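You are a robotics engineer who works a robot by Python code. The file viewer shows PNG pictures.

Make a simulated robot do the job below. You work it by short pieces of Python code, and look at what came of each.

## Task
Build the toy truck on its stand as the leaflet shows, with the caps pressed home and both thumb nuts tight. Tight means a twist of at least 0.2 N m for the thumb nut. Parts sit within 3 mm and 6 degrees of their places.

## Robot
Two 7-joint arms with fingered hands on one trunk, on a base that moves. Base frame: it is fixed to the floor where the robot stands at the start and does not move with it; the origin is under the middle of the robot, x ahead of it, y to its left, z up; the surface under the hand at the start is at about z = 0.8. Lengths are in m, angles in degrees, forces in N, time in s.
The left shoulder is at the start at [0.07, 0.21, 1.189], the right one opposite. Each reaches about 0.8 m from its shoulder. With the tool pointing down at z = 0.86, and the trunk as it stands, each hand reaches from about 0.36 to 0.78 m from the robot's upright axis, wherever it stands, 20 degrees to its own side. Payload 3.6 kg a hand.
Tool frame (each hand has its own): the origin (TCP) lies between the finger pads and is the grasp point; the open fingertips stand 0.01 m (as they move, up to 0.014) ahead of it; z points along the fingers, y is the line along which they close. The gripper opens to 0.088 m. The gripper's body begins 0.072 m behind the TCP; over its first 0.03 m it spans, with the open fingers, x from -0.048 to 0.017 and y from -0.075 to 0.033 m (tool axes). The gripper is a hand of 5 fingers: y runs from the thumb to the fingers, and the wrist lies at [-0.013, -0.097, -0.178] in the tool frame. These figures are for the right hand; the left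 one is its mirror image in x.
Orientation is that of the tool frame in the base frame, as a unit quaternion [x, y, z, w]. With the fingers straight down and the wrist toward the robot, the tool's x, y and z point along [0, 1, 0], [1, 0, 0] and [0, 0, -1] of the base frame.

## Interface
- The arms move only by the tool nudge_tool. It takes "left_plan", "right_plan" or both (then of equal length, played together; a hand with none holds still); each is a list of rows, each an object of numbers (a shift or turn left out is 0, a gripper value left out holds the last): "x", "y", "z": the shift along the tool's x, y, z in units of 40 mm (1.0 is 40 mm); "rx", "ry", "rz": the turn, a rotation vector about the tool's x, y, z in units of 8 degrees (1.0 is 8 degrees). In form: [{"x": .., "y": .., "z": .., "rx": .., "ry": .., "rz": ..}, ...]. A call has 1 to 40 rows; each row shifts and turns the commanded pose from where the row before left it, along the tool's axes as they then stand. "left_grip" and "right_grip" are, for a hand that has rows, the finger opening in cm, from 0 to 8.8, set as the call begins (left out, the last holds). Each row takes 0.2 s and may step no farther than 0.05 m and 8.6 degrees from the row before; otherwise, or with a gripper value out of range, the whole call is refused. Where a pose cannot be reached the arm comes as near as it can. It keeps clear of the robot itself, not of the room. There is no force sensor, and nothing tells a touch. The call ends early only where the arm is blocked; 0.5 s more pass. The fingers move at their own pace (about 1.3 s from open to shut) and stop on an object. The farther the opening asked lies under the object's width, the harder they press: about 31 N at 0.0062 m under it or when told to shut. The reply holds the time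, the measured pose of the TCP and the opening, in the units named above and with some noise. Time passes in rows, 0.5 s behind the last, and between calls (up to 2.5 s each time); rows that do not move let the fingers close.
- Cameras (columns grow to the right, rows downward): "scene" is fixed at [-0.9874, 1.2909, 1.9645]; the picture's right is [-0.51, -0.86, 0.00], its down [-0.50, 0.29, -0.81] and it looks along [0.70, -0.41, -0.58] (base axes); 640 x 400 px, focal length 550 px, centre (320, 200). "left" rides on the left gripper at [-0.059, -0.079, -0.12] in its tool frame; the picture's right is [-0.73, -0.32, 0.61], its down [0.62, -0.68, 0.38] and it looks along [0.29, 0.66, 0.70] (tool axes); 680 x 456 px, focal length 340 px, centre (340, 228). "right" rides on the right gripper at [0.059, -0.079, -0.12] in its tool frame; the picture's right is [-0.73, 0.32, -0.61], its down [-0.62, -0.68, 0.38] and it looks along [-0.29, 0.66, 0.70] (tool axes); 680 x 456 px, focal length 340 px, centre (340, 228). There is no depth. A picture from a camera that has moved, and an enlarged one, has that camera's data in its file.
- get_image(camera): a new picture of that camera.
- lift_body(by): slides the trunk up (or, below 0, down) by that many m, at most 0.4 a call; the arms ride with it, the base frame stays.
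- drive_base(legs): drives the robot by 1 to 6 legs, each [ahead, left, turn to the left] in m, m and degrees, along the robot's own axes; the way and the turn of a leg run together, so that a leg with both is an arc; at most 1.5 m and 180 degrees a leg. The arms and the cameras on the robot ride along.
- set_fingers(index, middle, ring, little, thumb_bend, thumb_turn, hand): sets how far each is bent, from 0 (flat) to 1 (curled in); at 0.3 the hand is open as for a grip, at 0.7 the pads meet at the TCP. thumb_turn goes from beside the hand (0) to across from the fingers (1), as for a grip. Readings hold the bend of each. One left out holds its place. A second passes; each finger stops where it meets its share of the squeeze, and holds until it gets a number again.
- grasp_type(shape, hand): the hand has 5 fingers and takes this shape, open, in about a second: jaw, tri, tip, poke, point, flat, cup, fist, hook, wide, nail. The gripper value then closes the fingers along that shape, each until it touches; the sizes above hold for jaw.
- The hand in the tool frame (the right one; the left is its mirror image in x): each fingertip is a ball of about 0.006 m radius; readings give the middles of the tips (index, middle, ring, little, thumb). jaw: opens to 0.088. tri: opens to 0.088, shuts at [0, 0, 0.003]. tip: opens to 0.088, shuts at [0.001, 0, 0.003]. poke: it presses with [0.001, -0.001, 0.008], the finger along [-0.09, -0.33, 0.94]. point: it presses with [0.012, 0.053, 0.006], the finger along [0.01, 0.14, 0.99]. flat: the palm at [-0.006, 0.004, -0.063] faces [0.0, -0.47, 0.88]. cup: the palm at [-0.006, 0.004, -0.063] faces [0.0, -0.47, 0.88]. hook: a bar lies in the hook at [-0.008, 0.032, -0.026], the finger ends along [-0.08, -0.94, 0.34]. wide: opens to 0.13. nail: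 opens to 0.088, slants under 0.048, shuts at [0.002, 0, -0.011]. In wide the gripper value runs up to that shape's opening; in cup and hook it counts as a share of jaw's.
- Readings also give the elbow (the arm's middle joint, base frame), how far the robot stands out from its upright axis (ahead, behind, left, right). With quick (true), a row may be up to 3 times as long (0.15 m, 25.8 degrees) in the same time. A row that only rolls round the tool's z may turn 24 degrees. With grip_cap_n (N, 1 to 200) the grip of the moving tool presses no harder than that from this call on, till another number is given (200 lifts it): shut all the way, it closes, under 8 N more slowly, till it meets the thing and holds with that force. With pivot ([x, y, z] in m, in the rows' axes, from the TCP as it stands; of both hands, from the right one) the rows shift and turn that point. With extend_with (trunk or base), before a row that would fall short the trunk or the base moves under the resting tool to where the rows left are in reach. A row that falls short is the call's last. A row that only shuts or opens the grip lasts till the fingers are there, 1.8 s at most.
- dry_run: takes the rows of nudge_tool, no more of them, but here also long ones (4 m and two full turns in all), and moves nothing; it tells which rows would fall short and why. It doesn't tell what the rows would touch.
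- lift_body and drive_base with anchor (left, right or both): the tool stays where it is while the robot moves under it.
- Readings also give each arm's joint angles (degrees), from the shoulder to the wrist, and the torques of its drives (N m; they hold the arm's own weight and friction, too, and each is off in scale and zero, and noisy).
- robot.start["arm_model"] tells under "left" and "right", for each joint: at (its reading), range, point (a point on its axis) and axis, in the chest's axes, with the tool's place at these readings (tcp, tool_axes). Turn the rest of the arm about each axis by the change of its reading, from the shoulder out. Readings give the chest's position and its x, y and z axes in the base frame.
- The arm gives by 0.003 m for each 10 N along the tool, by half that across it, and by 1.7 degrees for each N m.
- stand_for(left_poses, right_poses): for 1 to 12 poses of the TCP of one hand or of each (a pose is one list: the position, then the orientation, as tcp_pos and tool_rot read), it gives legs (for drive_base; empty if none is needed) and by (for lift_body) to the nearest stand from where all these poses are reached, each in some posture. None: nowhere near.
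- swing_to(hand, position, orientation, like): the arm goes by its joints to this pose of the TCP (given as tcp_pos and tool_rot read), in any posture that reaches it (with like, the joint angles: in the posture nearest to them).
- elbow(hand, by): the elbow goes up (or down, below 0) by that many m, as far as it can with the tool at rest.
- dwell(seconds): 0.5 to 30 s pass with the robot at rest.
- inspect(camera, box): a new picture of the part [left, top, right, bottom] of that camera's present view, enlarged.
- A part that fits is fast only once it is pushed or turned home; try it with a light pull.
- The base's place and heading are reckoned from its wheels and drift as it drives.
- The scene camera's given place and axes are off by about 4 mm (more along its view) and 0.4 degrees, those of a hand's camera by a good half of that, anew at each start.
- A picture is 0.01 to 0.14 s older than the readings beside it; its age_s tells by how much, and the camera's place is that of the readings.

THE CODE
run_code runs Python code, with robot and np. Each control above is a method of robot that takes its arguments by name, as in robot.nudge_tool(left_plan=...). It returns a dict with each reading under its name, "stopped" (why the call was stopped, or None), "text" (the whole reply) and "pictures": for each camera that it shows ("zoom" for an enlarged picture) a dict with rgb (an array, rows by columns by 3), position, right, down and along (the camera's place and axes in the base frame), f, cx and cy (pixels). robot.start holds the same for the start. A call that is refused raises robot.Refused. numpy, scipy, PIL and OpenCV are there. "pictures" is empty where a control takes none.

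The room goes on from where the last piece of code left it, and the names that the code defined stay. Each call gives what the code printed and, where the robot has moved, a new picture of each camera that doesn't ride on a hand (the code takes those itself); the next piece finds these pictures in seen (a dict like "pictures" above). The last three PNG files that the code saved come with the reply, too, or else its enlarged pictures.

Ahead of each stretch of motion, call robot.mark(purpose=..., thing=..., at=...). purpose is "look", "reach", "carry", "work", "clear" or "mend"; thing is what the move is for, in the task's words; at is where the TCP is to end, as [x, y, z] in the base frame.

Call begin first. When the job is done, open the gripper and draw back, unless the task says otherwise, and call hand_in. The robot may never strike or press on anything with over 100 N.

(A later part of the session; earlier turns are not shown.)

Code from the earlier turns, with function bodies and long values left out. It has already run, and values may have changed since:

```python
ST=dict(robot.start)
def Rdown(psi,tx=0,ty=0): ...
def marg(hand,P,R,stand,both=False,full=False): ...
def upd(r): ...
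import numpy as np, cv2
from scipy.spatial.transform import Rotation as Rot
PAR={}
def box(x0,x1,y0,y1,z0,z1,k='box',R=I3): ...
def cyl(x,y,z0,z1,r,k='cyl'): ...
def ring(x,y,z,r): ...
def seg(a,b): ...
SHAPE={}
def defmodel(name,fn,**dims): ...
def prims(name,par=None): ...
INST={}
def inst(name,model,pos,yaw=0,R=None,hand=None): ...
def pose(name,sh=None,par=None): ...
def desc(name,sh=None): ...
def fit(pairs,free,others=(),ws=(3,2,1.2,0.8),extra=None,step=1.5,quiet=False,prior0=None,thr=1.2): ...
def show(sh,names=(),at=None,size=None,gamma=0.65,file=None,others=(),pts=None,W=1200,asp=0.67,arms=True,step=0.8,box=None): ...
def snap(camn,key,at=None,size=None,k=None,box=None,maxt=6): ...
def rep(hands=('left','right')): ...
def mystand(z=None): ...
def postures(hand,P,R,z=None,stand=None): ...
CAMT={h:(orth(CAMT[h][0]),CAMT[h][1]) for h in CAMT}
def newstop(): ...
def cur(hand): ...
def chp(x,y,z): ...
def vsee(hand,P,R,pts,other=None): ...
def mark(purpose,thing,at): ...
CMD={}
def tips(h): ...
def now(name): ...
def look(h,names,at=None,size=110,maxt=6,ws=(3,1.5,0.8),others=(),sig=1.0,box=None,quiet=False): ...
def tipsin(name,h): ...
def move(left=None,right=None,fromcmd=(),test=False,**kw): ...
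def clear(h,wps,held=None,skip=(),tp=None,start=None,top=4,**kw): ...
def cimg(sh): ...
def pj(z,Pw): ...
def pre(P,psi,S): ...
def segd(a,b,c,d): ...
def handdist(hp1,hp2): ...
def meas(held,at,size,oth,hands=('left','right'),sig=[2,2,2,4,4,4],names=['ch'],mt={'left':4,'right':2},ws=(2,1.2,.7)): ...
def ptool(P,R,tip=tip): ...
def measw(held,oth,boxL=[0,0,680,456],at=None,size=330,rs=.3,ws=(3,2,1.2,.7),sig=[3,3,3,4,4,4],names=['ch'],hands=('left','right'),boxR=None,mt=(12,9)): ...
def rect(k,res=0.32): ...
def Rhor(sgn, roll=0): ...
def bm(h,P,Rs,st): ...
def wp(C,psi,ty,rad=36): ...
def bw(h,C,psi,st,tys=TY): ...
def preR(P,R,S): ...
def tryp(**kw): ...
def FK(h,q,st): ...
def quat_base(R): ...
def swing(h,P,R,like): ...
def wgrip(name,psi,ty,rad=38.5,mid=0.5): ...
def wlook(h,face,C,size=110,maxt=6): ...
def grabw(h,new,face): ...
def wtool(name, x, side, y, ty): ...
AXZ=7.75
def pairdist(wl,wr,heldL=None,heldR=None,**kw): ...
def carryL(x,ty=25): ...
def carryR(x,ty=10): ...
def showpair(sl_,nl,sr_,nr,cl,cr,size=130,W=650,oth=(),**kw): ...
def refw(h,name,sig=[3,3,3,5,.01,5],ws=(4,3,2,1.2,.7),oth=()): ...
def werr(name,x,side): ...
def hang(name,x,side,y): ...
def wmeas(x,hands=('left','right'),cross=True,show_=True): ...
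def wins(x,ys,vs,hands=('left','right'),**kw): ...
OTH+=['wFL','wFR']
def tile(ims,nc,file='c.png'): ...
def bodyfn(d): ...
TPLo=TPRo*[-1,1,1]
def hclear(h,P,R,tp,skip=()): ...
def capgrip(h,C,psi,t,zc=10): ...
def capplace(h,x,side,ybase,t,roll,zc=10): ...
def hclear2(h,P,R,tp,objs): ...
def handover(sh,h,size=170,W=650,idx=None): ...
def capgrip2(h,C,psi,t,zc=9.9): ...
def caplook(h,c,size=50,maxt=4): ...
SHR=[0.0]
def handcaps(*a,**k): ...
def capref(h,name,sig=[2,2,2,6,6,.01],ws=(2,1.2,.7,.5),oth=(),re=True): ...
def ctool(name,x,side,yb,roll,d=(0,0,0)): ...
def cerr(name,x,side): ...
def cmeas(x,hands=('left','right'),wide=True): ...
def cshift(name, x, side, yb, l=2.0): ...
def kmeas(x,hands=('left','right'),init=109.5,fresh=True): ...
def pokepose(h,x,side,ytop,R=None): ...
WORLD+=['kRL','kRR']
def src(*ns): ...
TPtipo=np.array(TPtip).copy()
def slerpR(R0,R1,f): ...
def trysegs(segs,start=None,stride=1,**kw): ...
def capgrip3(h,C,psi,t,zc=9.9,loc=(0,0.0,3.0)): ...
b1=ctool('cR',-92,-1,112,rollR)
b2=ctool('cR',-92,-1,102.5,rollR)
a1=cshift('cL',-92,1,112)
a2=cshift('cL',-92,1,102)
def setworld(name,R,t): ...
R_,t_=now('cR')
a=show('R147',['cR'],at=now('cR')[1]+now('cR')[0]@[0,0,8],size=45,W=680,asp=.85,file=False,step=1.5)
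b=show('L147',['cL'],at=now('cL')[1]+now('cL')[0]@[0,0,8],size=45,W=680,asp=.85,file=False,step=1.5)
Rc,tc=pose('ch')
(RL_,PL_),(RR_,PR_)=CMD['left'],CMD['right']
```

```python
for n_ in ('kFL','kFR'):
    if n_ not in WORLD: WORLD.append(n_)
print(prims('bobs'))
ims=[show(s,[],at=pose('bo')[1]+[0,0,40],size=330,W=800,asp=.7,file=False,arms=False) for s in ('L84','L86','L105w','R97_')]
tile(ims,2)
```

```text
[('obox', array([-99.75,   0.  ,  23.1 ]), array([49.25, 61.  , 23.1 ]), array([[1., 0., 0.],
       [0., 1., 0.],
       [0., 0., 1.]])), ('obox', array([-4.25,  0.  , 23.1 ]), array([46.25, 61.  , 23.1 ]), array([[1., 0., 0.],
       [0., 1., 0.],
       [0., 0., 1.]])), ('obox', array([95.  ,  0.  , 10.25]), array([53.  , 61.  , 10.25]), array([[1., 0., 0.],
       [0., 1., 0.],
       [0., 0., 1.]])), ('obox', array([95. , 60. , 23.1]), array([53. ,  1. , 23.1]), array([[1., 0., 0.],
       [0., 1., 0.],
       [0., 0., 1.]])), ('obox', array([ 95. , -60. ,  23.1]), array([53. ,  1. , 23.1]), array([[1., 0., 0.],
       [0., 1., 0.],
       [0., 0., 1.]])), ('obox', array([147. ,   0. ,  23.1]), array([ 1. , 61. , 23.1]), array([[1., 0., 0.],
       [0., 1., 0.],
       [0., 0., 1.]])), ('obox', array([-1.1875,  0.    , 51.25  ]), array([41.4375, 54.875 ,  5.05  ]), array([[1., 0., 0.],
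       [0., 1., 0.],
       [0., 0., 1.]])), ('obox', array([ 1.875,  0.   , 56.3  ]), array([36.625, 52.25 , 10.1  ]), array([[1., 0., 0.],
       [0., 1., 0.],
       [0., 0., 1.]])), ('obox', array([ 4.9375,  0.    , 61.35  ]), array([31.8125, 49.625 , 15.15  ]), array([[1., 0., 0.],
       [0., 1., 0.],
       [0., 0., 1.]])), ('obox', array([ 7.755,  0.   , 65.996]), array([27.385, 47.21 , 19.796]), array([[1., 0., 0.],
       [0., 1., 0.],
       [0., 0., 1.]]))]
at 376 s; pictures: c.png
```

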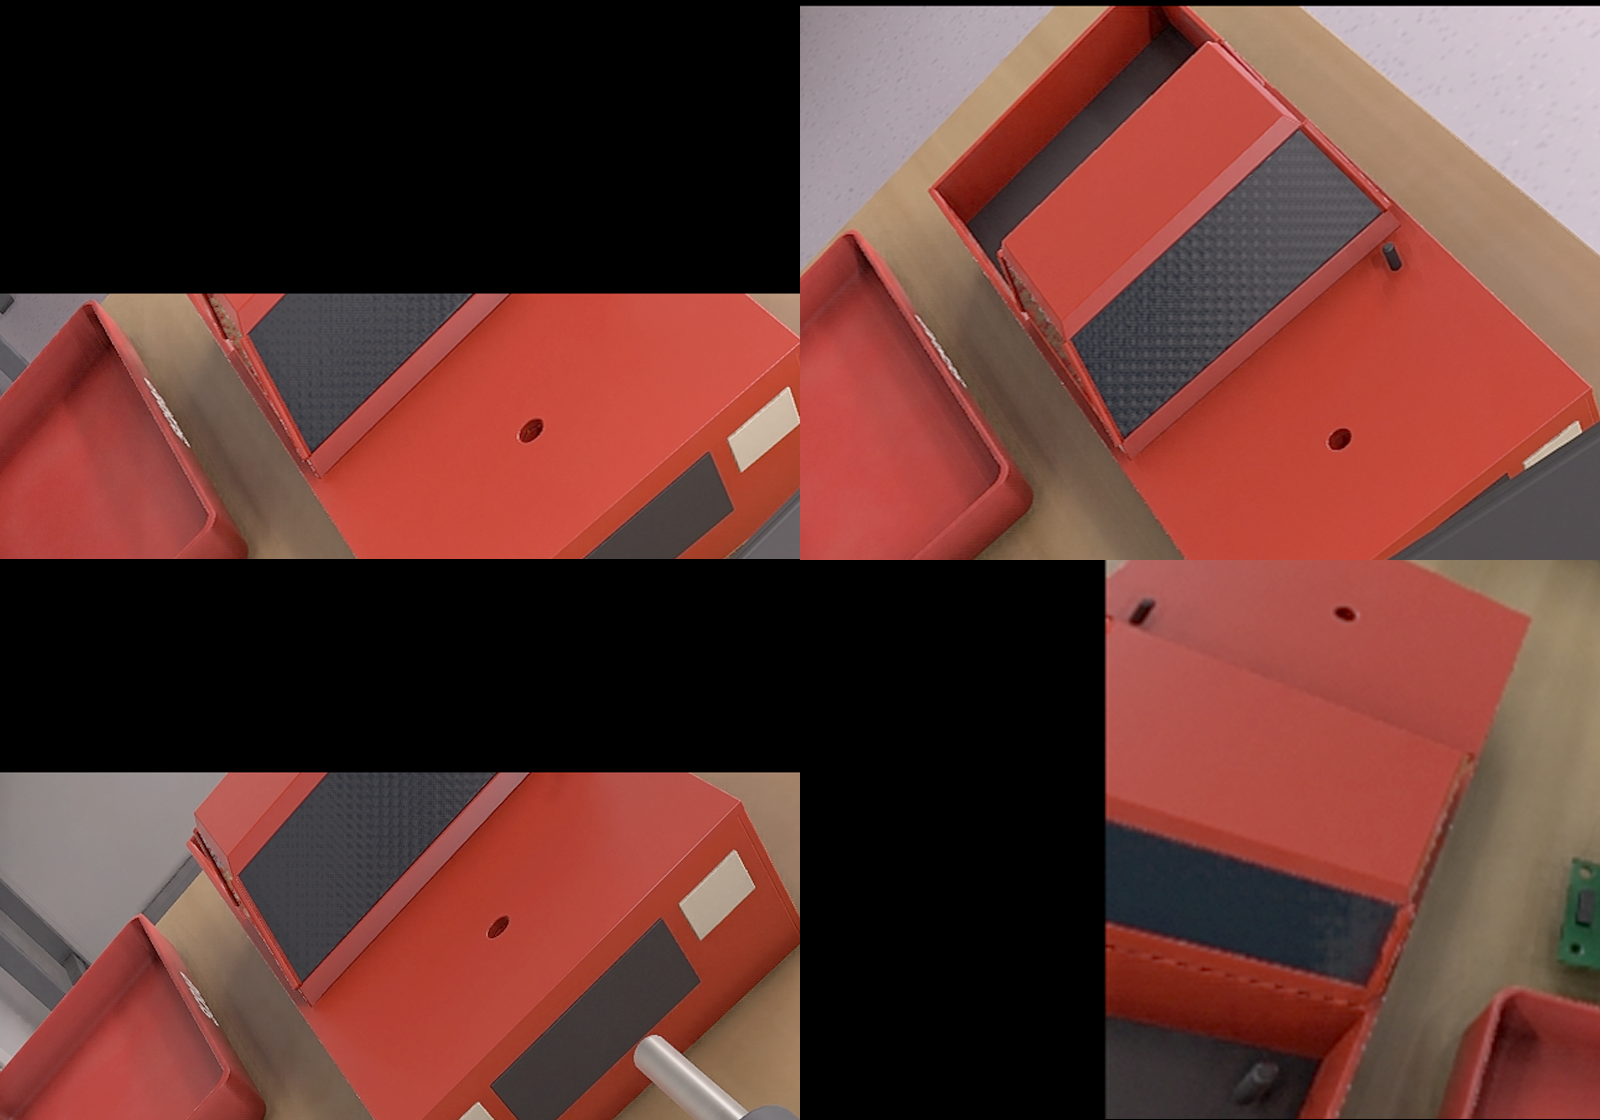

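```python
S0=mystand()
print('z   pick  lift  mid  hoverHi  hoverLo place | nut2L best | nut1R best')
for z in (1.20,1.24,1.28,1.31,1.35,1.40):
    S=(S0[0],S0[1],z,S0[3]); o=[]
    for P,psi in (((325,-79,872),0),((325,-79,960),0),((400,60,1020),45),((419,262,1028),90),((419,262,980),90),((419,262,960),90)):
        o.append(int(marg('right',np.array(P)/1000,Rdown(psi),S)))
    bl=max((int(marg('left',np.array([729,627,809])/1000,Rdown(p,tx,ty),S)),p,tx,ty) for p in range(-90,91,15) for tx in (0,) for ty in (0,))
    br=max((int(marg('right',np.array([769,21,809])/1000,Rdown(p,tx,ty),S)),p,tx,ty) for p in range(-90,91,15) for tx in (0,) for ty in (0,))
    print(z,o,bl,br)
for z in (1.22,1.31,1.40):
    S=(S0[0],S0[1],z,S0[3])
    for h in ('left','right'):
        for nm,P in (('front',(314,262,945)),('rear',(524,262,920))):
            print(z,h,nm,' '.join('%d:%d'%(p,marg(h,np.array(P)/1000,Rdown(p),S)) for p in range(-180,181,30)))
```

```text
z   pick  lift  mid  hoverHi  hoverLo place | nut2L best | nut1R best
1.2 [17, 15, 12, 6, 7, 8] (29, 0, 0, 0) (39, -30, 0, 0)
1.24 [18, 13, 13, 7, 9, 10] (-6, 15, 0, 0) (24, -30, 0, 0)
1.28 [19, 13, 15, 8, 12, 14] (-24, 15, 0, 0) (-15, -30, 0, 0)
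1.31 [22, 16, 17, 10, 15, 17] (-39, 15, 0, 0) (-30, -30, 0, 0)
1.35 [25, 18, 20, 14, 20, 22] (-60, 15, 0, 0) (-52, -30, 0, 0)
1.4 [30, 22, 26, 20, 27, 30] (-89, 15, 0, 0) (-81, -30, 0, 0)
1.22 left front -180:-2 -150:8 -120:16 -90:19 -60:13 -30:0 0:-8 30:-16 60:-22 90:-24 120:-21 150:-14 180:-2
1.22 left rear -180:-77 -150:-44 -120:-5 -90:10 -60:14 -30:11 0:1 30:-10 60:-7 90:-51 120:-81 150:-90 180:-77
1.22 right front -180:5 -150:4 -120:0 -90:-5 -60:-13 -30:-21 0:-25 30:-23 60:-16 90:-8 120:-1 150:3 180:5
1.22 right rear -180:1 -150:0 -120:-1 -90:-2 -60:0 -30:3 0:10 30:14 60:23 90:34 120:22 150:9 180:1
1.31 left front -180:-3 -150:8 -120:17 -90:21 -60:16 -30:4 0:0 30:-10 60:-21 90:-24 120:-22 150:-15 180:-3
1.31 left rear -180:-99 -150:-67 -120:-22 -90:6 -60:12 -30:9 0:1 30:-12 60:-31 90:-74 120:-103 150:-112 180:-99
1.31 right front -180:13 -150:9 -120:6 -90:1 -60:-2 -30:-6 0:-9 30:-8 60:-3 90:2 120:8 150:13 180:13
1.31 right rear -180:6 -150:2 -120:0 -90:-5 -60:1 -30:5 0:18 30:24 60:33 90:41 120:27 150:14 180:6
1.4 left front -180:-7 -150:6 -120:16 -90:22 -60:22 -30:14 0:6 30:-5 60:-17 90:-24 120:-7 150:-4 180:-7
1.4 left rear -180:-131 -150:-101 -120:-58 -90:-14 -60:4 -30:4 0:-4 30:-22 60:-67 90:-108 120:-135 150:-143 180:-131
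1.4 right front -180:18 -150:12 -120:7 -90:0 -60:4 -30:10 0:8 30:9 60:13 90:18 120:23 150:27 180:18
1.4 right rear -180:8 -150:5 -120:-2 -90:-2 -60:5 -30:13 0:23 30:39 60:48 90:46 120:29 150:17 180:8
at 376 s; pictures: none, as the robot has not moved
```

```python
import time
am=robot.start['arm_model']['right']; print({k:(v if k in('tcp','tool_axes') else None) for k,v in am.items()} if isinstance(am,dict) else type(am))
print(str(am)[:1500])
PS=np.arange(-180,180,15); RS=[Rdown(p) for p in PS]
def psirange(h,P,S,thr=8):
    m=np.array([marg(h,np.array(P)/1000,R,S) for R in RS]); ok=m>=thr
    if ok.all(): return 360,0
    best=(0,0)
    for i in range(len(PS)):
        if ok[i] and not ok[i-1]:
            n=0
            while ok[(i+n)%len(PS)]: n+=1
            if (n-1)*15>best[0]: best=((n-1)*15,int(PS[i]))
    return best
t0=time.time(); print(psirange('right',(524,262,920),S0),time.time()-t0)
```

```text
{'at': None, 'range': None, 'point': None, 'axis': None, 'slides': None, 'tcp': [0.5178, 0.0008, -0.1333], 'tool_axes': [[0.0001, 1.0, 0.0016], [1.0, -0.0001, 0.0026], [0.0026, 0.0016, -1.0]]}
{'at': [104.05, 21.29, -97.9, 105.68, 64.66, -80.86, 87.97], 'range': [[-66.0, 170.0], [-23.0, 147.0], [-147.0, 147.0], [2.0, 144.0], [-164.0, 164.0], [-81.0, 81.0], [-172.0, 172.0]], 'point': [[0.0678, -0.144, 0.0001], [0.0678, -0.212, 0.0], [0.1509, -0.2454, 0.0209], [0.3561, -0.2966, 0.0684], [0.3959, -0.2075, 0.0648], [0.4205, -0.0121, 0.0442], [0.4537, -0.012, 0.0004]], 'axis': [[0.0, -1.0, -0.0014], [0.2446, 0.0014, -0.9696], [0.9035, -0.3634, 0.2274], [-0.1939, 0.1267, 0.9728], [0.1239, 0.9868, -0.1038], [0.7966, -0.0365, 0.6035], [0.6039, 0.0012, -0.7971]], 'slides': [False, False, False, False, False, False, False], 'tcp': [0.5178, 0.0008, -0.1333], 'tool_axes':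 [[0.0001, 1.0, 0.0016], [1.0, -0.0001, 0.0026], [0.0026, 0.0016, -1.0]]}
(180, -15) 0.04530906677246094
at 376 s; pictures: none, as the robot has not moved
```

```python
res=[]; t0=time.time()
for u in (-0.2,-0.13,-0.06,0.0):
  for v in (0.15,0.26,0.34,0.42):
    for z in (1.2,1.3,1.4):
      for hd in (-20,0,11):
        S=(u,v,z,hd); r={}
        for h in('left','right'):
            for nm,P in (('F',(314,262,942)),('R',(524,262,916))): r[h[0]+nm]=psirange(h,P,S)
        sc=max(min(r['lF'][0],r['rR'][0]),min(r['lR'][0],r['rF'][0])); res.append((sc,S,r))
    if time.time()-t0>50: print('cut'); break
res.sort(key=lambda x:-x[0])
for x in res[:30]: print(x)
print(time.time()-t0)
```

```text
(180, (0.0, 0.26, 1.4, -20), {'lF': (270, 105), 'lR': (195, -150), 'rF': (180, -15), 'rR': (45, 0)})
(180, (0.0, 0.26, 1.4, 11), {'lF': (195, -180), 'lR': (105, -75), 'rF': (255, -15), 'rR': (180, -45)})
(180, (0.0, 0.34, 1.3, -20), {'lF': (210, 90), 'lR': (180, -150), 'rF': (180, 0), 'rR': (120, -30)})
(180, (0.0, 0.34, 1.4, -20), {'lF': (240, 120), 'lR': (180, -135), 'rF': (210, -30), 'rR': (90, -30)})
(165, (-0.06, 0.15, 1.2, 0), {'lF': (120, -180), 'lR': (165, -105), 'rF': (165, 0), 'rR': (105, -15)})
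(165, (-0.06, 0.26, 1.2, 11), {'lF': (195, -165), 'lR': (120, -90), 'rF': (120, 75), 'rR': (165, -45)})
(165, (-0.06, 0.26, 1.3, 11), {'lF': (165, -165), 'lR': (105, -75), 'rF': (180, 30), 'rR': (165, -45)})
(165, (-0.06, 0.34, 1.3, -20), {'lF': (180, 150), 'lR': (165, -120), 'rF': (195, -30), 'rR': (90, -30)})
(165, (-0.06, 0.34, 1.3, 0), {'lF': (180, -180), 'lR': (105, -75), 'rF': (195, 15), 'rR': (165, -60)})
(165, (-0.06, 0.34, 1.4, -20), {'lF': (210, 150), 'lR': (165, -105), 'rF': (165, -15), 'rR': (0, 0)})
(165, (0.0, 0.15, 1.2, 0), {'lF': (150, 105), 'lR': (165, -120), 'rF': (165, 15), 'rR': (135, -15)})
(165, (0.0, 0.15, 1.2, 11), {'lF': (150, 135), 'lR': (165, -105), 'rF': (195, 0), 'rR': (165, -30)})
(165, (0.0, 0.15, 1.3, 11), {'lF': (195, 135), 'lR': (165, -105), 'rF': (195, 15), 'rR': (165, -30)})
(165, (0.0, 0.15, 1.4, 0), {'lF': (255, 135), 'lR': (165, -105), 'rF': (180, 0), 'rR': (90, -15)})
(165, (0.0, 0.26, 1.2, -20), {'lF': (150, 75), 'lR': (165, -150), 'rF': (165, 0), 'rR': (105, -15)})
(165, (0.0, 0.26, 1.3, 0), {'lF': (195, 135), 'lR': (165, -120), 'rF': (195, 30), 'rR': (165, -45)})
(165, (0.0, 0.26, 1.3, 11), {'lF': (180, 165), 'lR': (135, -105), 'rF': (210, 75), 'rR': (165, -30)})
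(165, (0.0, 0.34, 1.2, 0), {'lF': (180, 165), 'lR': (150, -120), 'rF': (135, 105), 'rR': (165, -45)})
(165, (0.0, 0.34, 1.3, 0), {'lF': (165, 165), 'lR': (150, -120), 'rF': (195, 60), 'rR': (180, -45)})
(165, (0.0, 0.34, 1.4, 0), {'lF': (180, -180), 'lR': (120, -90), 'rF': (255, -30), 'rR': (165, -60)})
(165, (0.0, 0.34, 1.4, 11), {'lF': (165, -165), 'lR': (45, -60), 'rF': (255, -30), 'rR': (195, -60)})
(165, (0.0, 0.42, 1.2, -20), {'lF': (210, 150), 'lR': (165, -135), 'rF': (135, 60), 'rR': (165, -60)})
(165, (0.0, 0.42, 1.3, -20), {'lF': (195, 150), 'lR': (165, -135), 'rF': (195, 0), 'rR': (150, -60)})
(150, (-0.06, 0.15, 1.2, 11), {'lF': (135, -165), 'lR': (150, -90), 'rF': (195, -15), 'rR': (150, -30)})
(150, (-0.06, 0.15, 1.3, 0), {'lF': (180, 165), 'lR': (165, -105), 'rF': (150, 15), 'rR': (90, -15)})
(150, (-0.06, 0.15, 1.4, 0), {'lF': (240, 150), 'lR': (150, -75), 'rF': (150, 0), 'rR': (0, 0)})
(150, (-0.06, 0.26, 1.2, -20), {'lF': (90, 165), 'lR': (165, -135), 'rF': (150, 0), 'rR': (60, 0)})
(150, (-0.06, 0.26, 1.2, 0), {'lF': (225, -180), 'lR': (150, -105), 'rF': (225, -45), 'rR': (150, -45)})
(150, (-0.06, 0.26, 1.3, -20), {'lF': (180, 120), 'lR': (180, -135), 'rF': (150, 0), 'rR': (15, 15)})
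(150, (-0.06, 0.26, 1.4, -20), {'lF': (240, 135), 'lR': (165, -105), 'rF': (150, -15), 'rR': (0, 0)})
13.7434983253479
at 376 s; pictures: none, as the robot has not moved
```

```python
RL_,tL=cur('left'); RR_,tR=cur('right')
hole=np.array([523.8,262.5,926.])
for P,psi,tx,ty in (((553,323,1047),-90,0,0),((560,340,1050),-75,0,0),((570,340,1050),-60,0,0),((580,320,1050),-45,0,0),((560,360,1050),-70,-10,0),((560,380,1040),-70,-15,0),((560,360,1050),-70,0,-15),((560,360,1050),-70,0,15)):
    R=Rdown(psi,tx,ty); C=np.array(P)+R@CAMT['left'][1]; d=hole-C
    print(P,psi,tx,ty,'marg %.0f'%marg('left',np.array(P)/1000,R,mystand()),'cam',C.round(),'ang %.0f'%np.degrees(np.arccos(-d[2]/np.linalg.norm(d))),vsee('left',P,R,[hole,[314,262,950],[511,360,911],[511,170,911],[580,262,860]],other=(np.array([419,262,980.]),Rdown(90))))
```

```text
(553, 323, 1047) -90 0 0 marg 19 cam [ 494.  402. 1168.] ang 31 [(440, 248, 280, 'ok'), (725, 6, 315, 'X'), (548, 356, 260, 'ok'), (409, 178, 346, 'ok'), (420, 305, 348, 'ok')]
(560, 340, 1050) -75 0 0 marg 25 cam [ 483.  401. 1170.] ang 31 [(465, 224, 284, 'ok'), (883, 6, 310, 'X'), (544, 350, 264, 'ok'), (451, 145, 348, 'ok'), (435, 274, 353, 'ok')]
(570, 340, 1050) -60 0 0 marg 25 cam [ 479.  379. 1170.] ang 27 [(510, 224, 274, 'ok'), (1207, 56, 299, 'X'), (560, 373, 262, 'ok'), (516, 130, 334, 'ok'), (464, 263, 346, 'ok')]
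(580, 320, 1050) -45 0 0 marg 21 cam [ 482.  334. 1170.] ang 19 [(556, 268, 258, 'ok'), (1930, 367, 286, 'X'), (566, 442, 262, 'ok'), (596, 153, 308, 'ok'), (494, 282, 333, 'ok')]
(560, 360, 1050) -70 -10 0 marg 34 cam [ 471.  433. 1155.] ang 38 [(490, 228, 290, 'ok'), (974, 5, 309, 'X'), (558, 358, 257, 'ok'), (488, 155, 360, 'ok'), (460, 283, 357, 'ok')]
(560, 380, 1040) -70 -15 0 marg 39 cam [ 468.  461. 1136.] ang 45 [(491, 215, 294, 'ok'), (960, -27, 312, 'X'), (555, 336, 250, 'ok'), (492, 150, 370, 'ok'), (465, 277, 358, 'ok')]
(560, 360, 1050) -70 0 -15 marg 26 cam [ 509.  426. 1182.] ang 33 [(440, 236, 303, 'ok'), (782, 134, 343, 'X'), (487, 356, 278, 'ok'), (439, 166, 372, 'ok'), (397, 280, 367, 'ok')]
(560, 360, 1050) -70 0 15 marg 30 cam [ 450.  404. 1151.] ang 35 [(493, 164, 276, 'ok'), (1129, -271, 281, 'X'), (578, 289, 251, 'ok'), (480, 76, 340, 'ok'), (473, 218, 349, 'ok')]
at 376 s; pictures: none, as the robot has not moved
```

```python
PvL,RvL=np.array([570,342,1050.]),Rdown(-60)
wl=[(tL-RL_[:,2]*26,RL_,10),(np.array([370,470,930.]),slerpR(RL_,RvL,.3)),(np.array([490,430,1020.]),slerpR(RL_,RvL,.8)),(PvL,RvL)]
PhB,RhB=np.array([325,-79,945.]),Rdown(0)
wr=[(tR-RR_[:,2]*30,RR_,10),(np.array([326,70,930.]),slerpR(RR_,RhB,.35),20),(PhB,RhB,20)]
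print(tryp(left=wl,right=wr,fromcmd=['left','right'])); clear('left',wl,tp=TPLo); clear('right',wr,tp=TPtipo); print(pairdist(wl,wr))
print(postures('left',PvL,RvL)); print(postures('right',PhB,RhB))
```

```text
OK n=18 
clear: hand-wFL 0.5 @1/57 [-7.0, 21.0, 3.0]; hand-kFL 3.6 @1/57 [0.0, -22.0, 2.0]; hand-ch 11.3 @1/57 [0.0, -22.0, 2.0]; hand-table 28.7 @1/57 [34.0, 15.0, -31.0]
clear: hand-wFR -0.7 @1/48 [0.0, 22.0, 3.0]; hand-kFR 4.0 @1/48 [0.0, -22.0, 2.0]; hand-ch 11.3 @1/48 [0.0, -22.0, 2.0]; hand-bo 24.0 @1/48 [-35.0, 14.0, -36.0]
[233, 244, 259, 275, 297, 321, 345, 363, 377, 387, 398, 410, 423, 433, 436, 434, 431, 429, 429]
m25 q[77, 2, -89, 78, 74, -51, 6] el[427, 613, 1244]
      m3 q[50, -8, -51, 78, -136, 78, 169] el[370, 566, 1132]
      m0 q[92, 0, -108, 78, -89, 36, -171] el[434, 603, 1312]
      m7 q[113, -14, -139, 78, -23, 13, 152] el[405, 536, 1406]
m15 q[-50, 18, 62, 114, 70, -63, -33] el[-84, 91, 1118]
      m7 q[110, 52, 125, 114, -65, -73, -165] el[290, -49, 1354]
      m15 q[-50, 18, 62, 114, -110, 63, 147] el[-84, 91, 1118]
      m26 q[143, 62, 111, 114, 107, 54, 7] el[208, -75, 1400]
      m18 q[70, 129, -125, 114, 120, -2, -42] el[-42, -46, 1354]
      m3 q[-63, 125, -57, 114, -67, -69, -167] el[272, -57, 1368]
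      m30 q[-27, 117, -74, 114, 105, 49, 6] el[185, -78, 1407]
at 376 s; pictures: scene
```

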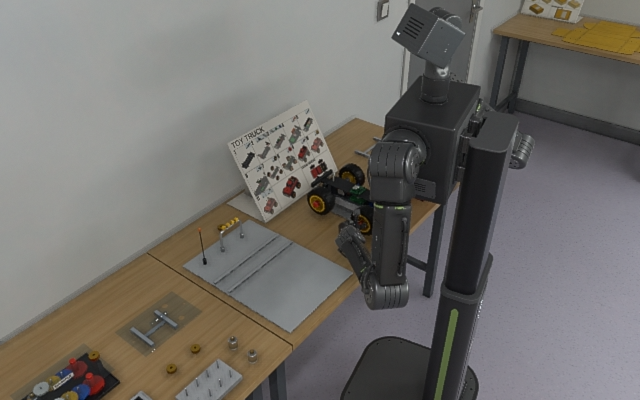

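```python
seq=[{'left':wl,'right':wr},{'right':[(np.array([325,-79,872.]),RhB)]},{'right':[(np.array([327,-79,930.]),RhB),(np.array([380,0,1010.]),Rdown(30)),(np.array([420,150,1030.]),Rdown(70)),(np.array([419,262,1030.]),Rdown(90))]},{'right':[(np.array([419,262,960.]),Rdown(90))]}]
trysegs(seq,start=CMD,stride=2)
for P,psi in (((325,-79,872),0),((380,0,1010),30),((420,150,1030),70),((419,262,1030),90),((419,262,960),90)): print(P,postures('right',np.array(P,float),Rdown(psi)).replace('\n      ',' | '))
```

```text
[18, 4, 16, 2] 20 every row is in reach
(325, -79, 872) m22 q[-43, 14, 57, 103, 66, -58, -43] el[-60, 109, 1087] | m2 q[95, 60, 144, 103, -60, -68, -169] el[267, -65, 1300] | m2 q[86, 53, 145, 103, -55, -76, -163] el[298, -45, 1274] | m22 q[-43, 14, 57, 103, -114, 58, 137] el[-60, 109, 1087] | m27 q[142, 77, 119, 103, 108, 46, 0] el[166, -95, 1339] | m2 q[86, 53, 145, 103, 125, 76, 17] el[298, -45, 1274] | m5 q[107, 140, -141, 103, 83, -21, -28] el[-82, -1, 1223] | m3 q[74, 115, -142, 103, -87, -13, 168] el[13, -78, 1318] | m5 q[107, 140, -141, 103, -97, 21, 152] el[-82, -1, 1223] | m40 q[5, 101, -95, 103, 103, 37, -4] el[121, -98, 1342]
(380, 0, 1010) m11 q[-55, 33, 60, 122, 84, -69, -40] el[-63, 19, 1158] | m2 q[167, 51, 110, 122, -104, -34, -170] el[173, -48, 1474] | m11 q[-55, 33, 60, 122, -96, 69, 140] el[-63, 19, 1158] | m21 q[140, 43, 118, 122, 89, 56, 6] el[271, -18, 1461] | m21 q[58, 125, -103, 122, 131, -18, -63] el[-7, -58, 1387] | m21 q[22, 124, -85, 122, -140, -16, -143] el[75, -62, 1448] | m21 q[12, 125, -80, 122, 54, 20, 25] el[99, -60, 1458]
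(420, 150, 1030) m13 q[-52, 61, 43, 130, 94, -64, -47] el[35, -69, 1213] | m4 q[164, 53, 142, 130, -155, -18, -138] el[195, -46, 1469] | m11 q[124, 11, 135, 130, 87, 67, -3] el[384, 129, 1460] | m13 q[-52, 61, 43, 130, -86, 64, 133] el[35, -69, 1213] | m4 q[164, 53, 142, 130, 25, 18, 42] el[195, -46, 1469] | m14 q[5, 115, -47, 130, 147, -19, -84] el[136, -78, 1424] | m14 q[-21, 131, -37, 130, -139, -21, -152] el[216, -33, 1480] | m14 q[-21, 131, -37, 130, 41, 21, 28] el[216, -33, 1480]
(419, 262, 1030) m10 q[79, 86, -102, 133, 99, -44, -43] el[172, -96, 1296] | m2 q[120, -15, 145, 133, 94, 74, -4] el[399, 270, 1442] | m10 q[79, 86, -102, 133, -81, 44, 137] el[172, -96, 1296] | m10 q[-36, 124, -2, 133, 146, -14, -80] el[249, -47, 1430] | m7 q[-38, 140, -8, 133, -138, -15, -152] el[292, 7, 1474] | m10 q[-37, 134, -6, 133, 20, 12, 49] el[278, -13, 1461]
(419, 262, 960) m17 q[81, 80, -118, 126, 95, -32, -47] el[202, -89, 1285] | m1 q[103, -17, 143, 126, 105, 80, -8] el[422, 284, 1357] | m17 q[81, 80, -118, 126, -85, 32, 133] el[202, -89, 1285] | m8 q[-58, 123, 8, 126, 153, -7, -94] el[285, -47, 1377] | m0 q[-57, 144, -5, 126, -104, -20, 171] el[348, 25, 1421] | m9 q[-56, 133, 1, 126, 55, 10, 9] el[318, -14, 1403]
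at 376 s; pictures: scene
```

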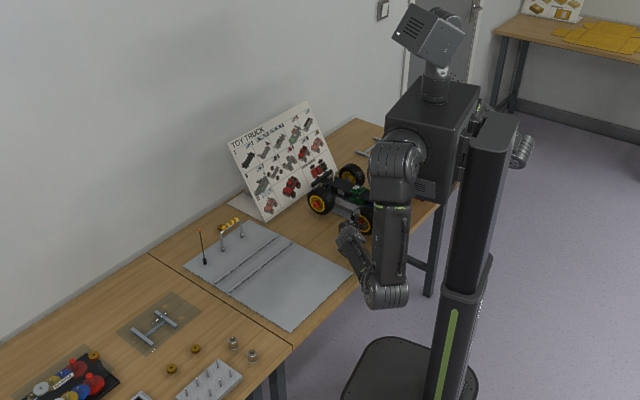

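```python
mark('reach','red body',[325,-79,872])
move(left=wl,right=wr,lg=34,rg=34,cap=200,pre=2,fromcmd=['left','right'])
upd(robot.grasp_type(shape='wide',hand='right')); newstop(); rep(); tips('right'); print(ST['right_fingertips'])
sR=look('right',[],box=[0,0,680,456],maxt=12); sL=look('left',['ch'],at=chp(60,0,40),size=260,maxt=9,others=OTH)
tile([show(sR,['bo'],W=1000,file=False),show(sL,['ch','kRL','kRR'],W=1000,file=False,others=OTH)],1)
```

```text
left rows 20 at [ 570.6  341.4 1050.9] off [ 0.6 -0.6  0.9] deg [ 0.16 -0.01  0.25] w 33.6 q [63.5, -0.3, -70.0, 78.7, 59.7, -65.4, -0.8]
right rows 20 at [329.4 -78.4 944.9] off [ 4.4  0.6 -0.1] deg [ 0.15 -0.03  0.44] w 32.1 q [-50.4, 17.5, 62.5, 114.6, 70.1, -62.7, -33.0]
stop 150 t 382.3 chest z 1.3103
left [ 570.4  341.5 1050.9] psi -59.7 z [-0.0004  0.0028 -1.    ] w 33.6 q [63.5, -0.3, -70.0, 78.8, 59.7, -65.5, -0.8]
right [329.5 -78.4 944.8] psi 0.4 z [ 0.0002  0.0028 -1.    ] w 127.9 q [-50.4, 17.5, 62.5, 114.6, 70.1, -62.7, -33.0]
t 383.2 chest z 1.3103
right tips tool [[4.5, 69.5, -10.3], [-9.0, 66.1, -9.1], [-23.1, 63.2, -8.9], [-1.0, -70.1, -10.7]] bend [0.14, 0.19, 0.2, 0.17, 0.0, 1.0]
[[0.0045, 0.0695, -0.0103], [-0.009, 0.0661, -0.0091], [-0.0231, 0.0632, -0.0089], [-0.0391, 0.0568, -0.0228], [-0.001, -0.0701, -0.0107]]
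  ch/L151 n=710/766 med=0.19 in0.3=70%
err_151_left [ 0.   -0.01 -0.03 -0.81 -0.64 -0.67]
Traceback (most recent call last):
  File "code249", line 5, in <module>
    tile([show(sR,['bo'],W=1000,file=False),show(sL,['ch','kRL','kRR'],W=1000,file=False,others=OTH)],1)
          ~~~~^^^^^^^^^^^^^^^^^^^^^^^^^^^^^
  File "code81", line 21, in samples
    return np.concatenate(idx).astype(int),np.vstack(N),np.vstack(Tn)
           ~~~~~~~~~~~~~~^^^^^
ValueError: need at least one array to concatenate
at 383 s; pictures: scene, 2268_zoom.png, 2269_zoom.png, 2270_zoom.png
```

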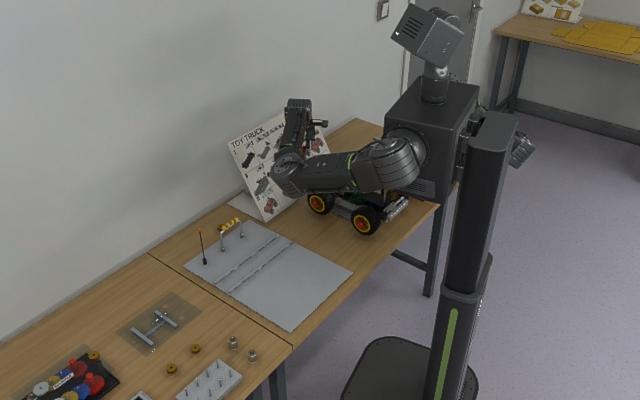

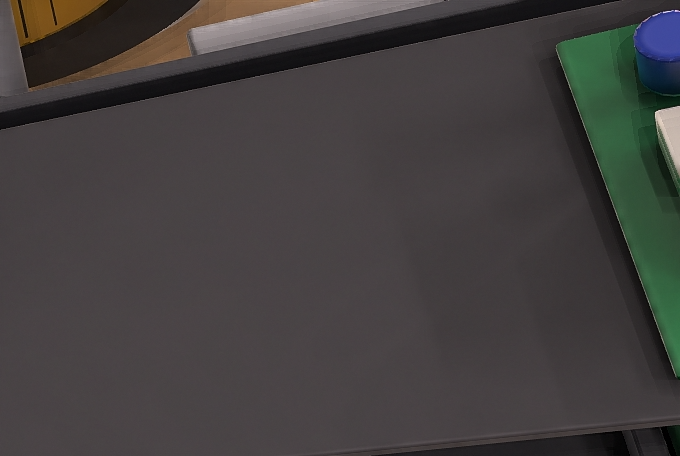

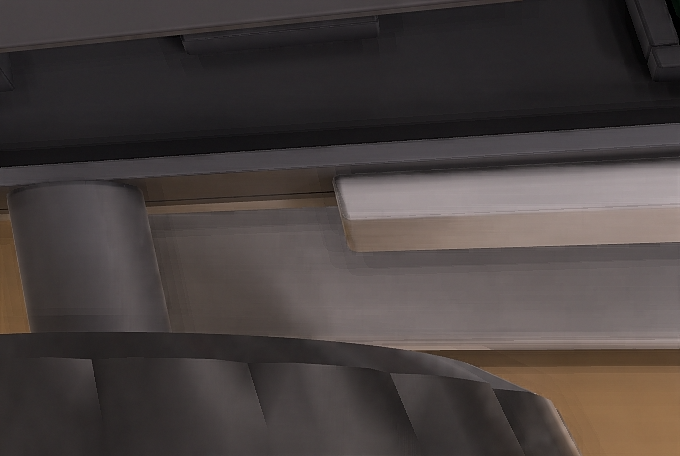

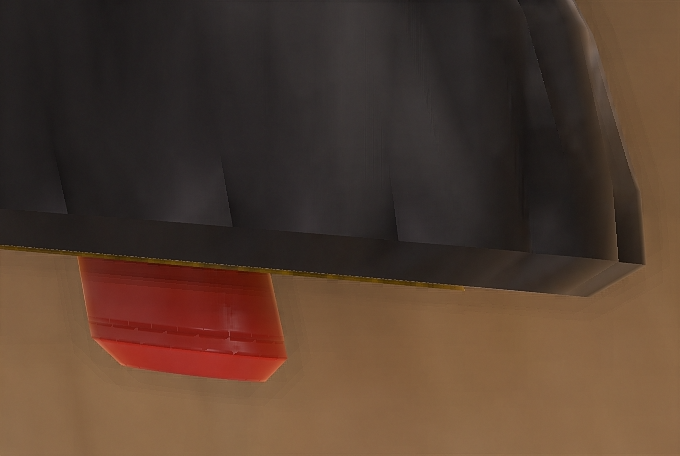

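```python
def bodyfn2(d):
    o=[box(d.xf,d.xw,-d.y,d.y,d.h-8,d.h,'obox'),box(d.xw,d.xc,-d.y,d.y,d.h-8,d.h,'obox'),box(d.xc,d.xr,-d.y,d.y,d.zb-2,d.zb-.3,'obox'),box(d.xc,d.xr,d.y-d.w,d.y,d.zb,d.h-.3,'obox'),box(d.xc,d.xr,-d.y,-d.y+d.w,d.zb,d.h-.3,'obox'),box(d.xr-d.w,d.xr,-d.y,d.y,d.zb,d.h-.3,'obox')]
    o=[(k,c,h-.3,R) for k,c,h,R in o]
    for f in (0.25,0.5,0.75,0.97):
        o.append(box(d.xw+(d.x1-d.xw)*f+.5,d.xc+(d.x2-d.xc)*f-.5,-(d.yc+(d.yr-d.yc)*f)+.5,d.yc+(d.yr-d.yc)*f-.5,d.h,d.h+(d.zr-d.h)*f,'obox'))
    S=lambda a,b: seg(np.array(a,float),np.array(b,float))
    for s in (-1,1):
        o+=[S([d.xf,s*d.y,d.h],[d.xr,s*d.y,d.h]),S([d.x1,s*d.yr,d.zr],[d.x2,s*d.yr,d.zr])]
    o+=[S([d.xf,-d.y,d.h],[d.xf,d.y,d.h]),S([d.xr,-d.y,d.h],[d.xr,d.y,d.h]),S([d.x1,-d.yr,d.zr],[d.x1,d.yr,d.zr]),S([d.x2,-d.yr,d.zr],[d.x2,d.yr,d.zr]),S([d.xw,-d.yc,d.h],[d.xw,d.yc,d.h])]
    o+=[ring(-105,0,d.h,d.hr),ring(105,0,d.zb,d.hr),cyl(d.ax,d.ay,d.h,d.az,d.ar)]+[cyl(d.px,s*d.py,d.zb,d.pz,d.pr) for s in(-1,1)]
    return o
defmodel('body',bodyfn2,xf=-149,xw=-50.5,xc=42,xr=148,y=61,h=46.2,zb=20.5,w=2,x1=-19,x2=35,yc=57.5,yr=47,zr=86.6,hr=4,ax=-64,ay=-48,az=55,ar=2.5,px=58,py=44.5,pz=32,pr=3)
R_,t_=pose('bo'); inst('bd','body',t_,R=R_)
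sR='R151'; sL='L151'
tile([show(sR,['bd'],W=1300,file=False,step=3)],1)
```

```text
at 383 s; pictures: c.png
```

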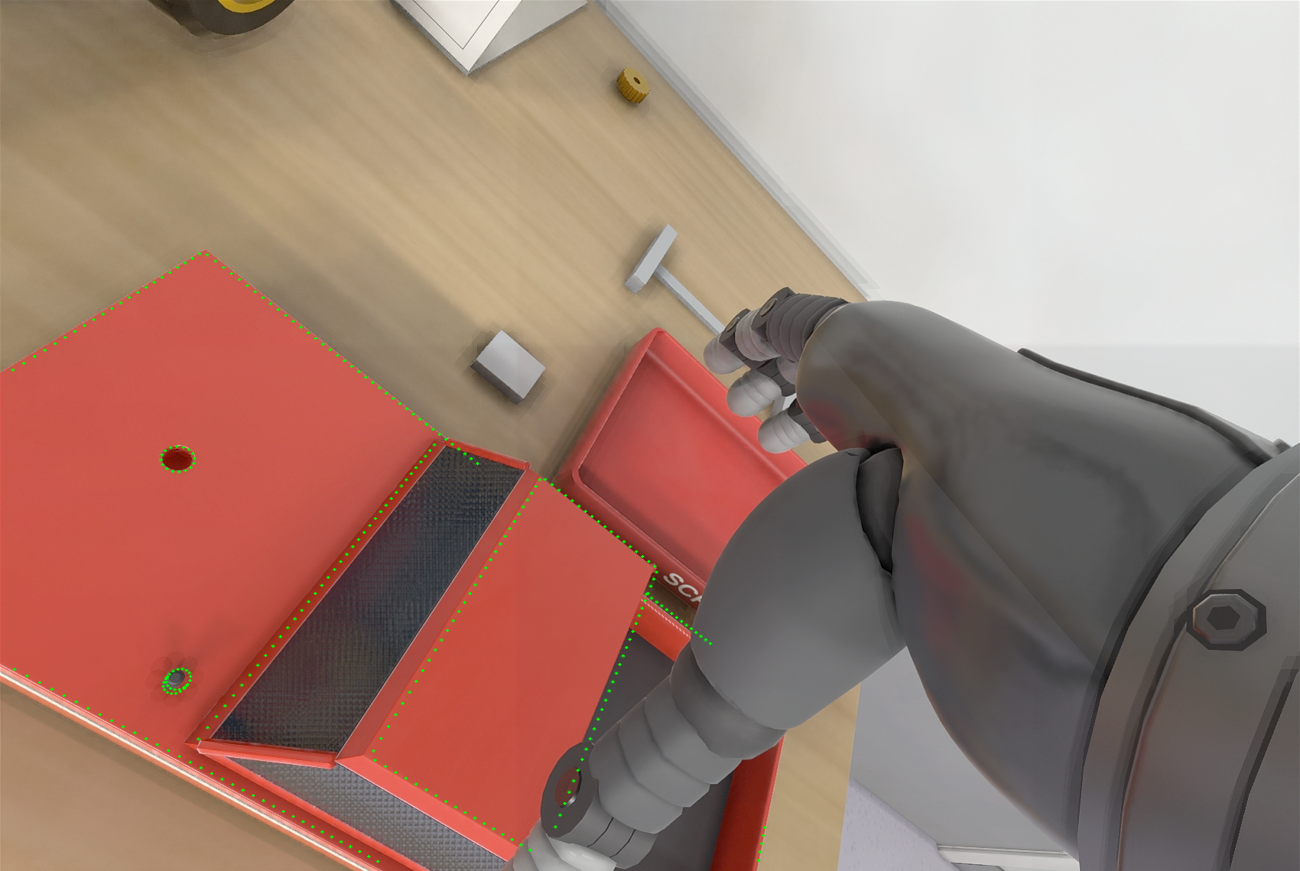

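```python
snap('right','R151c',box=[60,330,330,456],maxt=9)
a=show('R151c',[],W=1400,file=False,arms=False)
b=show('L86',[],at=pose('bd')[1]+[0,0,70],size=130,W=700,file=False,arms=False); c=show('R97_',[],at=pose('bd')[1]+[0,-30,60],size=170,W=700,file=False,arms=False)
h=min(len(b),len(c)); tile([a,np.hstack([b[:h],c[:h]])],1)
```

```text
at 383 s; pictures: c.png
```

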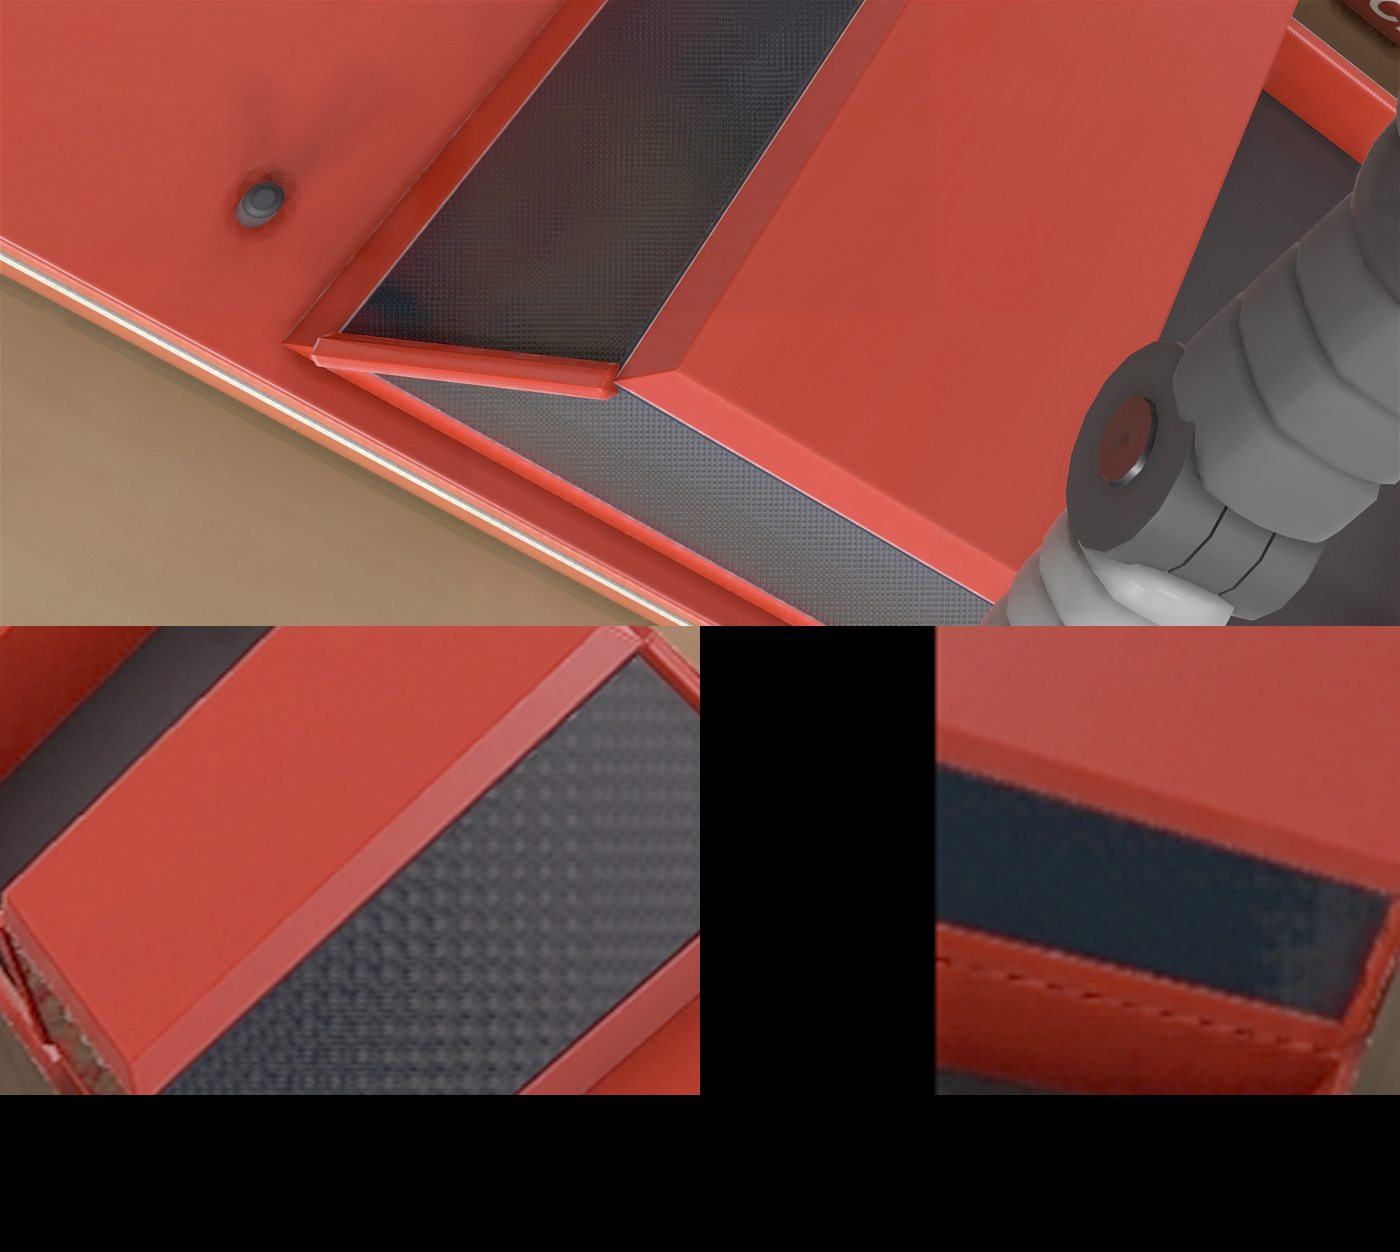

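```python
def bodyfn3(d):
    o=bodyfn2(d); S=lambda a,b: seg(np.array(a,float),np.array(b,float))
    for x0,x1,y,z in ((d.wx1,d.bx1,d.wy1,d.wz1),(d.wx0,d.bx0,d.wy0,d.wz0)):
        o+=[S([x0,-y+3,z],[x0,y-3,z]),S([x1,-y+3,z],[x1,y-3,z])]+[S([x0+5,s*y,z],[x1-4,s*y,z]) for s in(-1,1)]
    return o
BD=dict(xf=-149,xw=-51.5,xc=42,xr=148,y=62,h=46.2,zb=20.5,w=2,x1=-19.5,x2=34,yc=57.5,yr=47.3,zr=86.6,hr=3.8,ax=-64,ay=-48,az=55,ar=2.2,px=58,py=44.5,pz=32,pr=3,wx1=-24,bx1=36,wy1=50.5,wz1=81,wx0=-47.5,bx0=41,wy0=56.5,wz0=51)
defmodel('body',bodyfn3,**BD); inst('bd','body',t_,R=R_)
ims=[show(s,['bd'],at=pose('bd')[1]+[0,10,60],size=200,W=750,asp=.75,file=False,step=3) for s in ('R151','L86','L105w','R97_')]; tile(ims,2); print(SHAPE['body'] if 'body' in SHAPE else None)
```

```text
['xf', 'xw', 'xc', 'xr', 'y', 'h', 'zb', 'w', 'x1', 'x2', 'yc', 'yr', 'zr', 'hr', 'ax', 'ay', 'az', 'ar', 'px', 'py', 'pz', 'pr', 'wx1', 'bx1', 'wy1', 'wz1', 'wx0', 'bx0', 'wy0', 'wz0']
at 383 s; pictures: c.png
```

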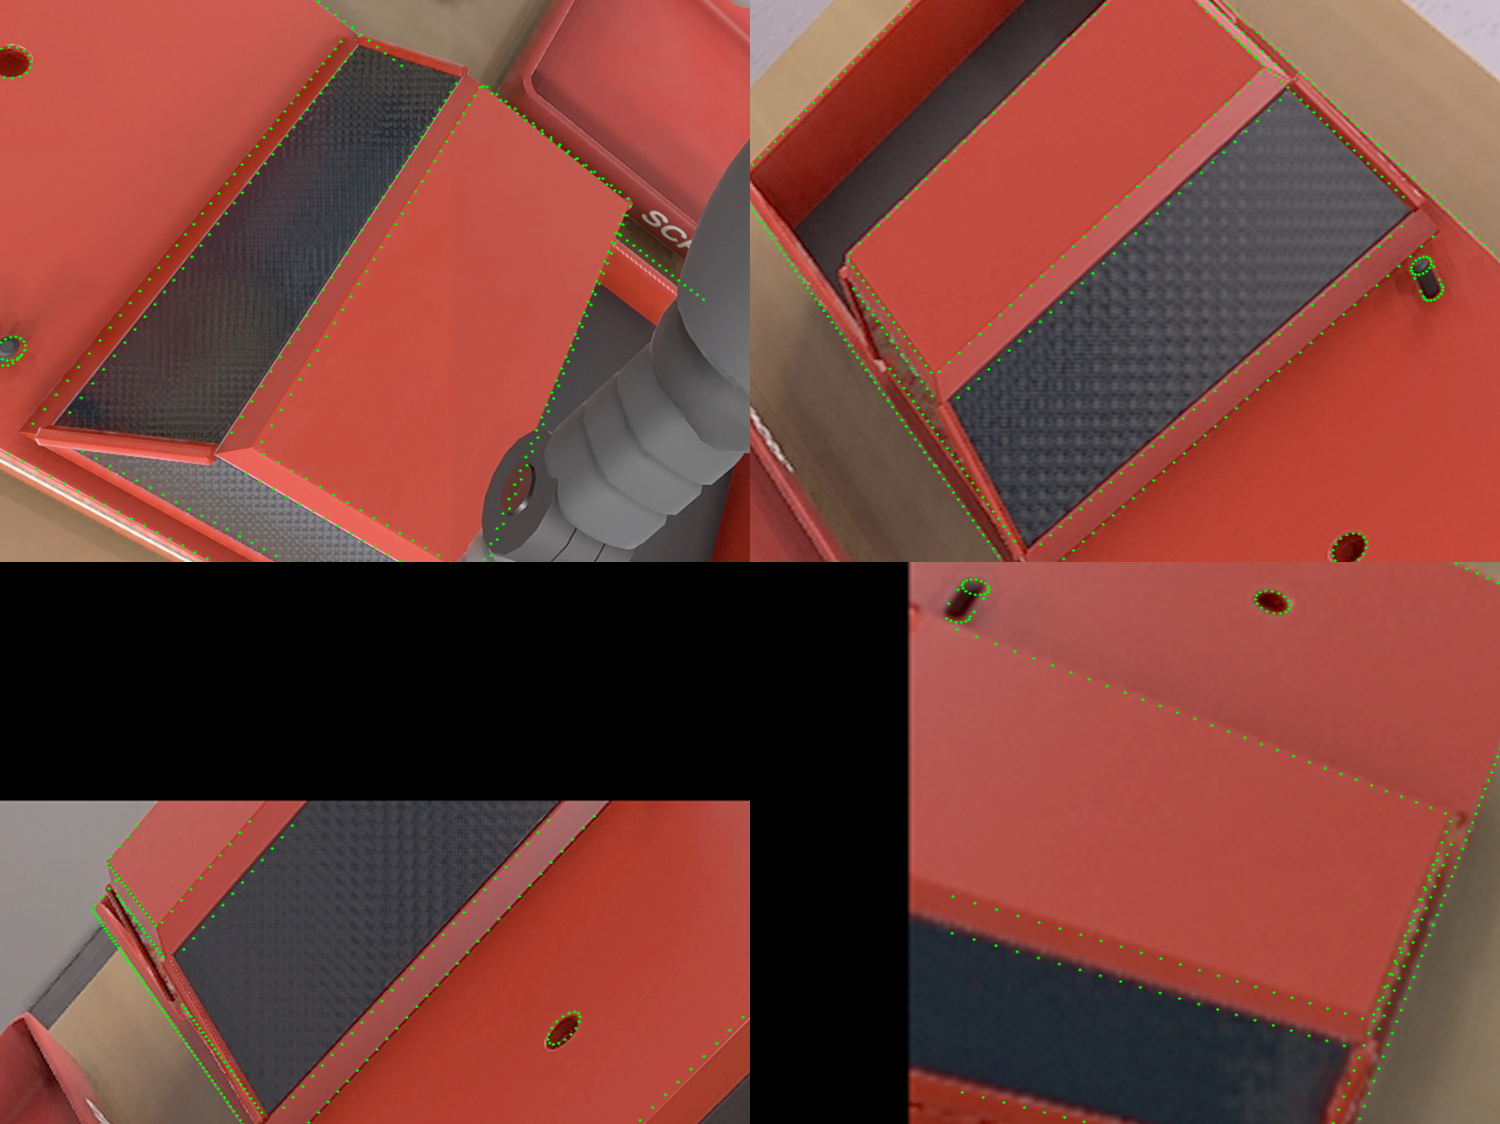

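```python
names=SHAPE['body']
def sigs(names,default,**kw): return [kw.get(n,default) for n in names]
SHR[0]=0.0
shots=['R151','L84','L86','L105w','R97_']
free={'pose_bd':[3,3,.01,.01,.01,2],'shape_body':sigs(names,1.5,xc=.01,zb=.01,w=.01,px=.01,py=.01,pz=.01,pr=.01,hr=.3,ar=.3)}
for s in shots[1:]: free['shot_'+s]=[.05,.05,.2,1.5,1.5,.7]
fit([('bd',s) for s in shots],free,ws=(2.5,1.8,1.2,.8,.6),others=['bd'])
print(dict(zip(names,PAR['shape_body'].round(2)))); print(desc('bd')); print([PAR['shot_'+s].round(2) for s in shots[1:]])
ims=[show(s,['bd'],at=pose('bd')[1]+[0,20,60],size=220,W=750,asp=.75,file=False,step=3) for s in ('R151','L86','L105w','R97_')]; tile(ims,2)
```

```text
bd/R151 n=690/824 med=0.08 in0.3=83%
  bd/L84 n=295/411 med=0.16 in0.3=65%
  bd/L86 n=1139/1143 med=0.21 in0.3=61%
  bd/L105w n=604/606 med=0.10 in0.3=80%
  bd/R97_ n=632/678 med=0.45 in0.3=39%
{'xf': np.float64(-149.84), 'xw': np.float64(-50.04), 'xc': np.float64(42.0), 'xr': np.float64(149.77), 'y': np.float64(61.92), 'h': np.float64(45.53), 'zb': np.float64(20.5), 'w': np.float64(2.0), 'x1': np.float64(-20.37), 'x2': np.float64(33.3), 'yc': np.float64(57.5), 'yr': np.float64(47.46), 'zr': np.float64(87.0), 'hr': np.float64(3.66), 'ax': np.float64(-64.12), 'ay': np.float64(-48.57), 'az': np.float64(55.58), 'ar': np.float64(1.77), 'px': np.float64(58.0), 'py': np.float64(44.5), 'pz': np.float64(32.0), 'pr': np.float64(3.0), 'wx1': np.float64(-23.61), 'bx1': np.float64(36.3), 'wy1': np.float64(50.28), 'wz1': np.float64(81.59), 'wx0': np.float64(-48.28), 'bx0': np.float64(41.26), 'wy0': np.float64(55.72), 'wz0': np.float64(52.78)}
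bd: [324.87 -80.92 800.3 ]  rx -0.00 ry 0.00 yaw -90.43
[array([0., 0., 0., 0., 0., 0.]), array([0., 0., 0., 0., 0., 0.]), array([0., 0., 0., 0., 0., 0.]), array([0., 0., 0., 0., 0., 0.])]
at 383 s; pictures: c.png
```

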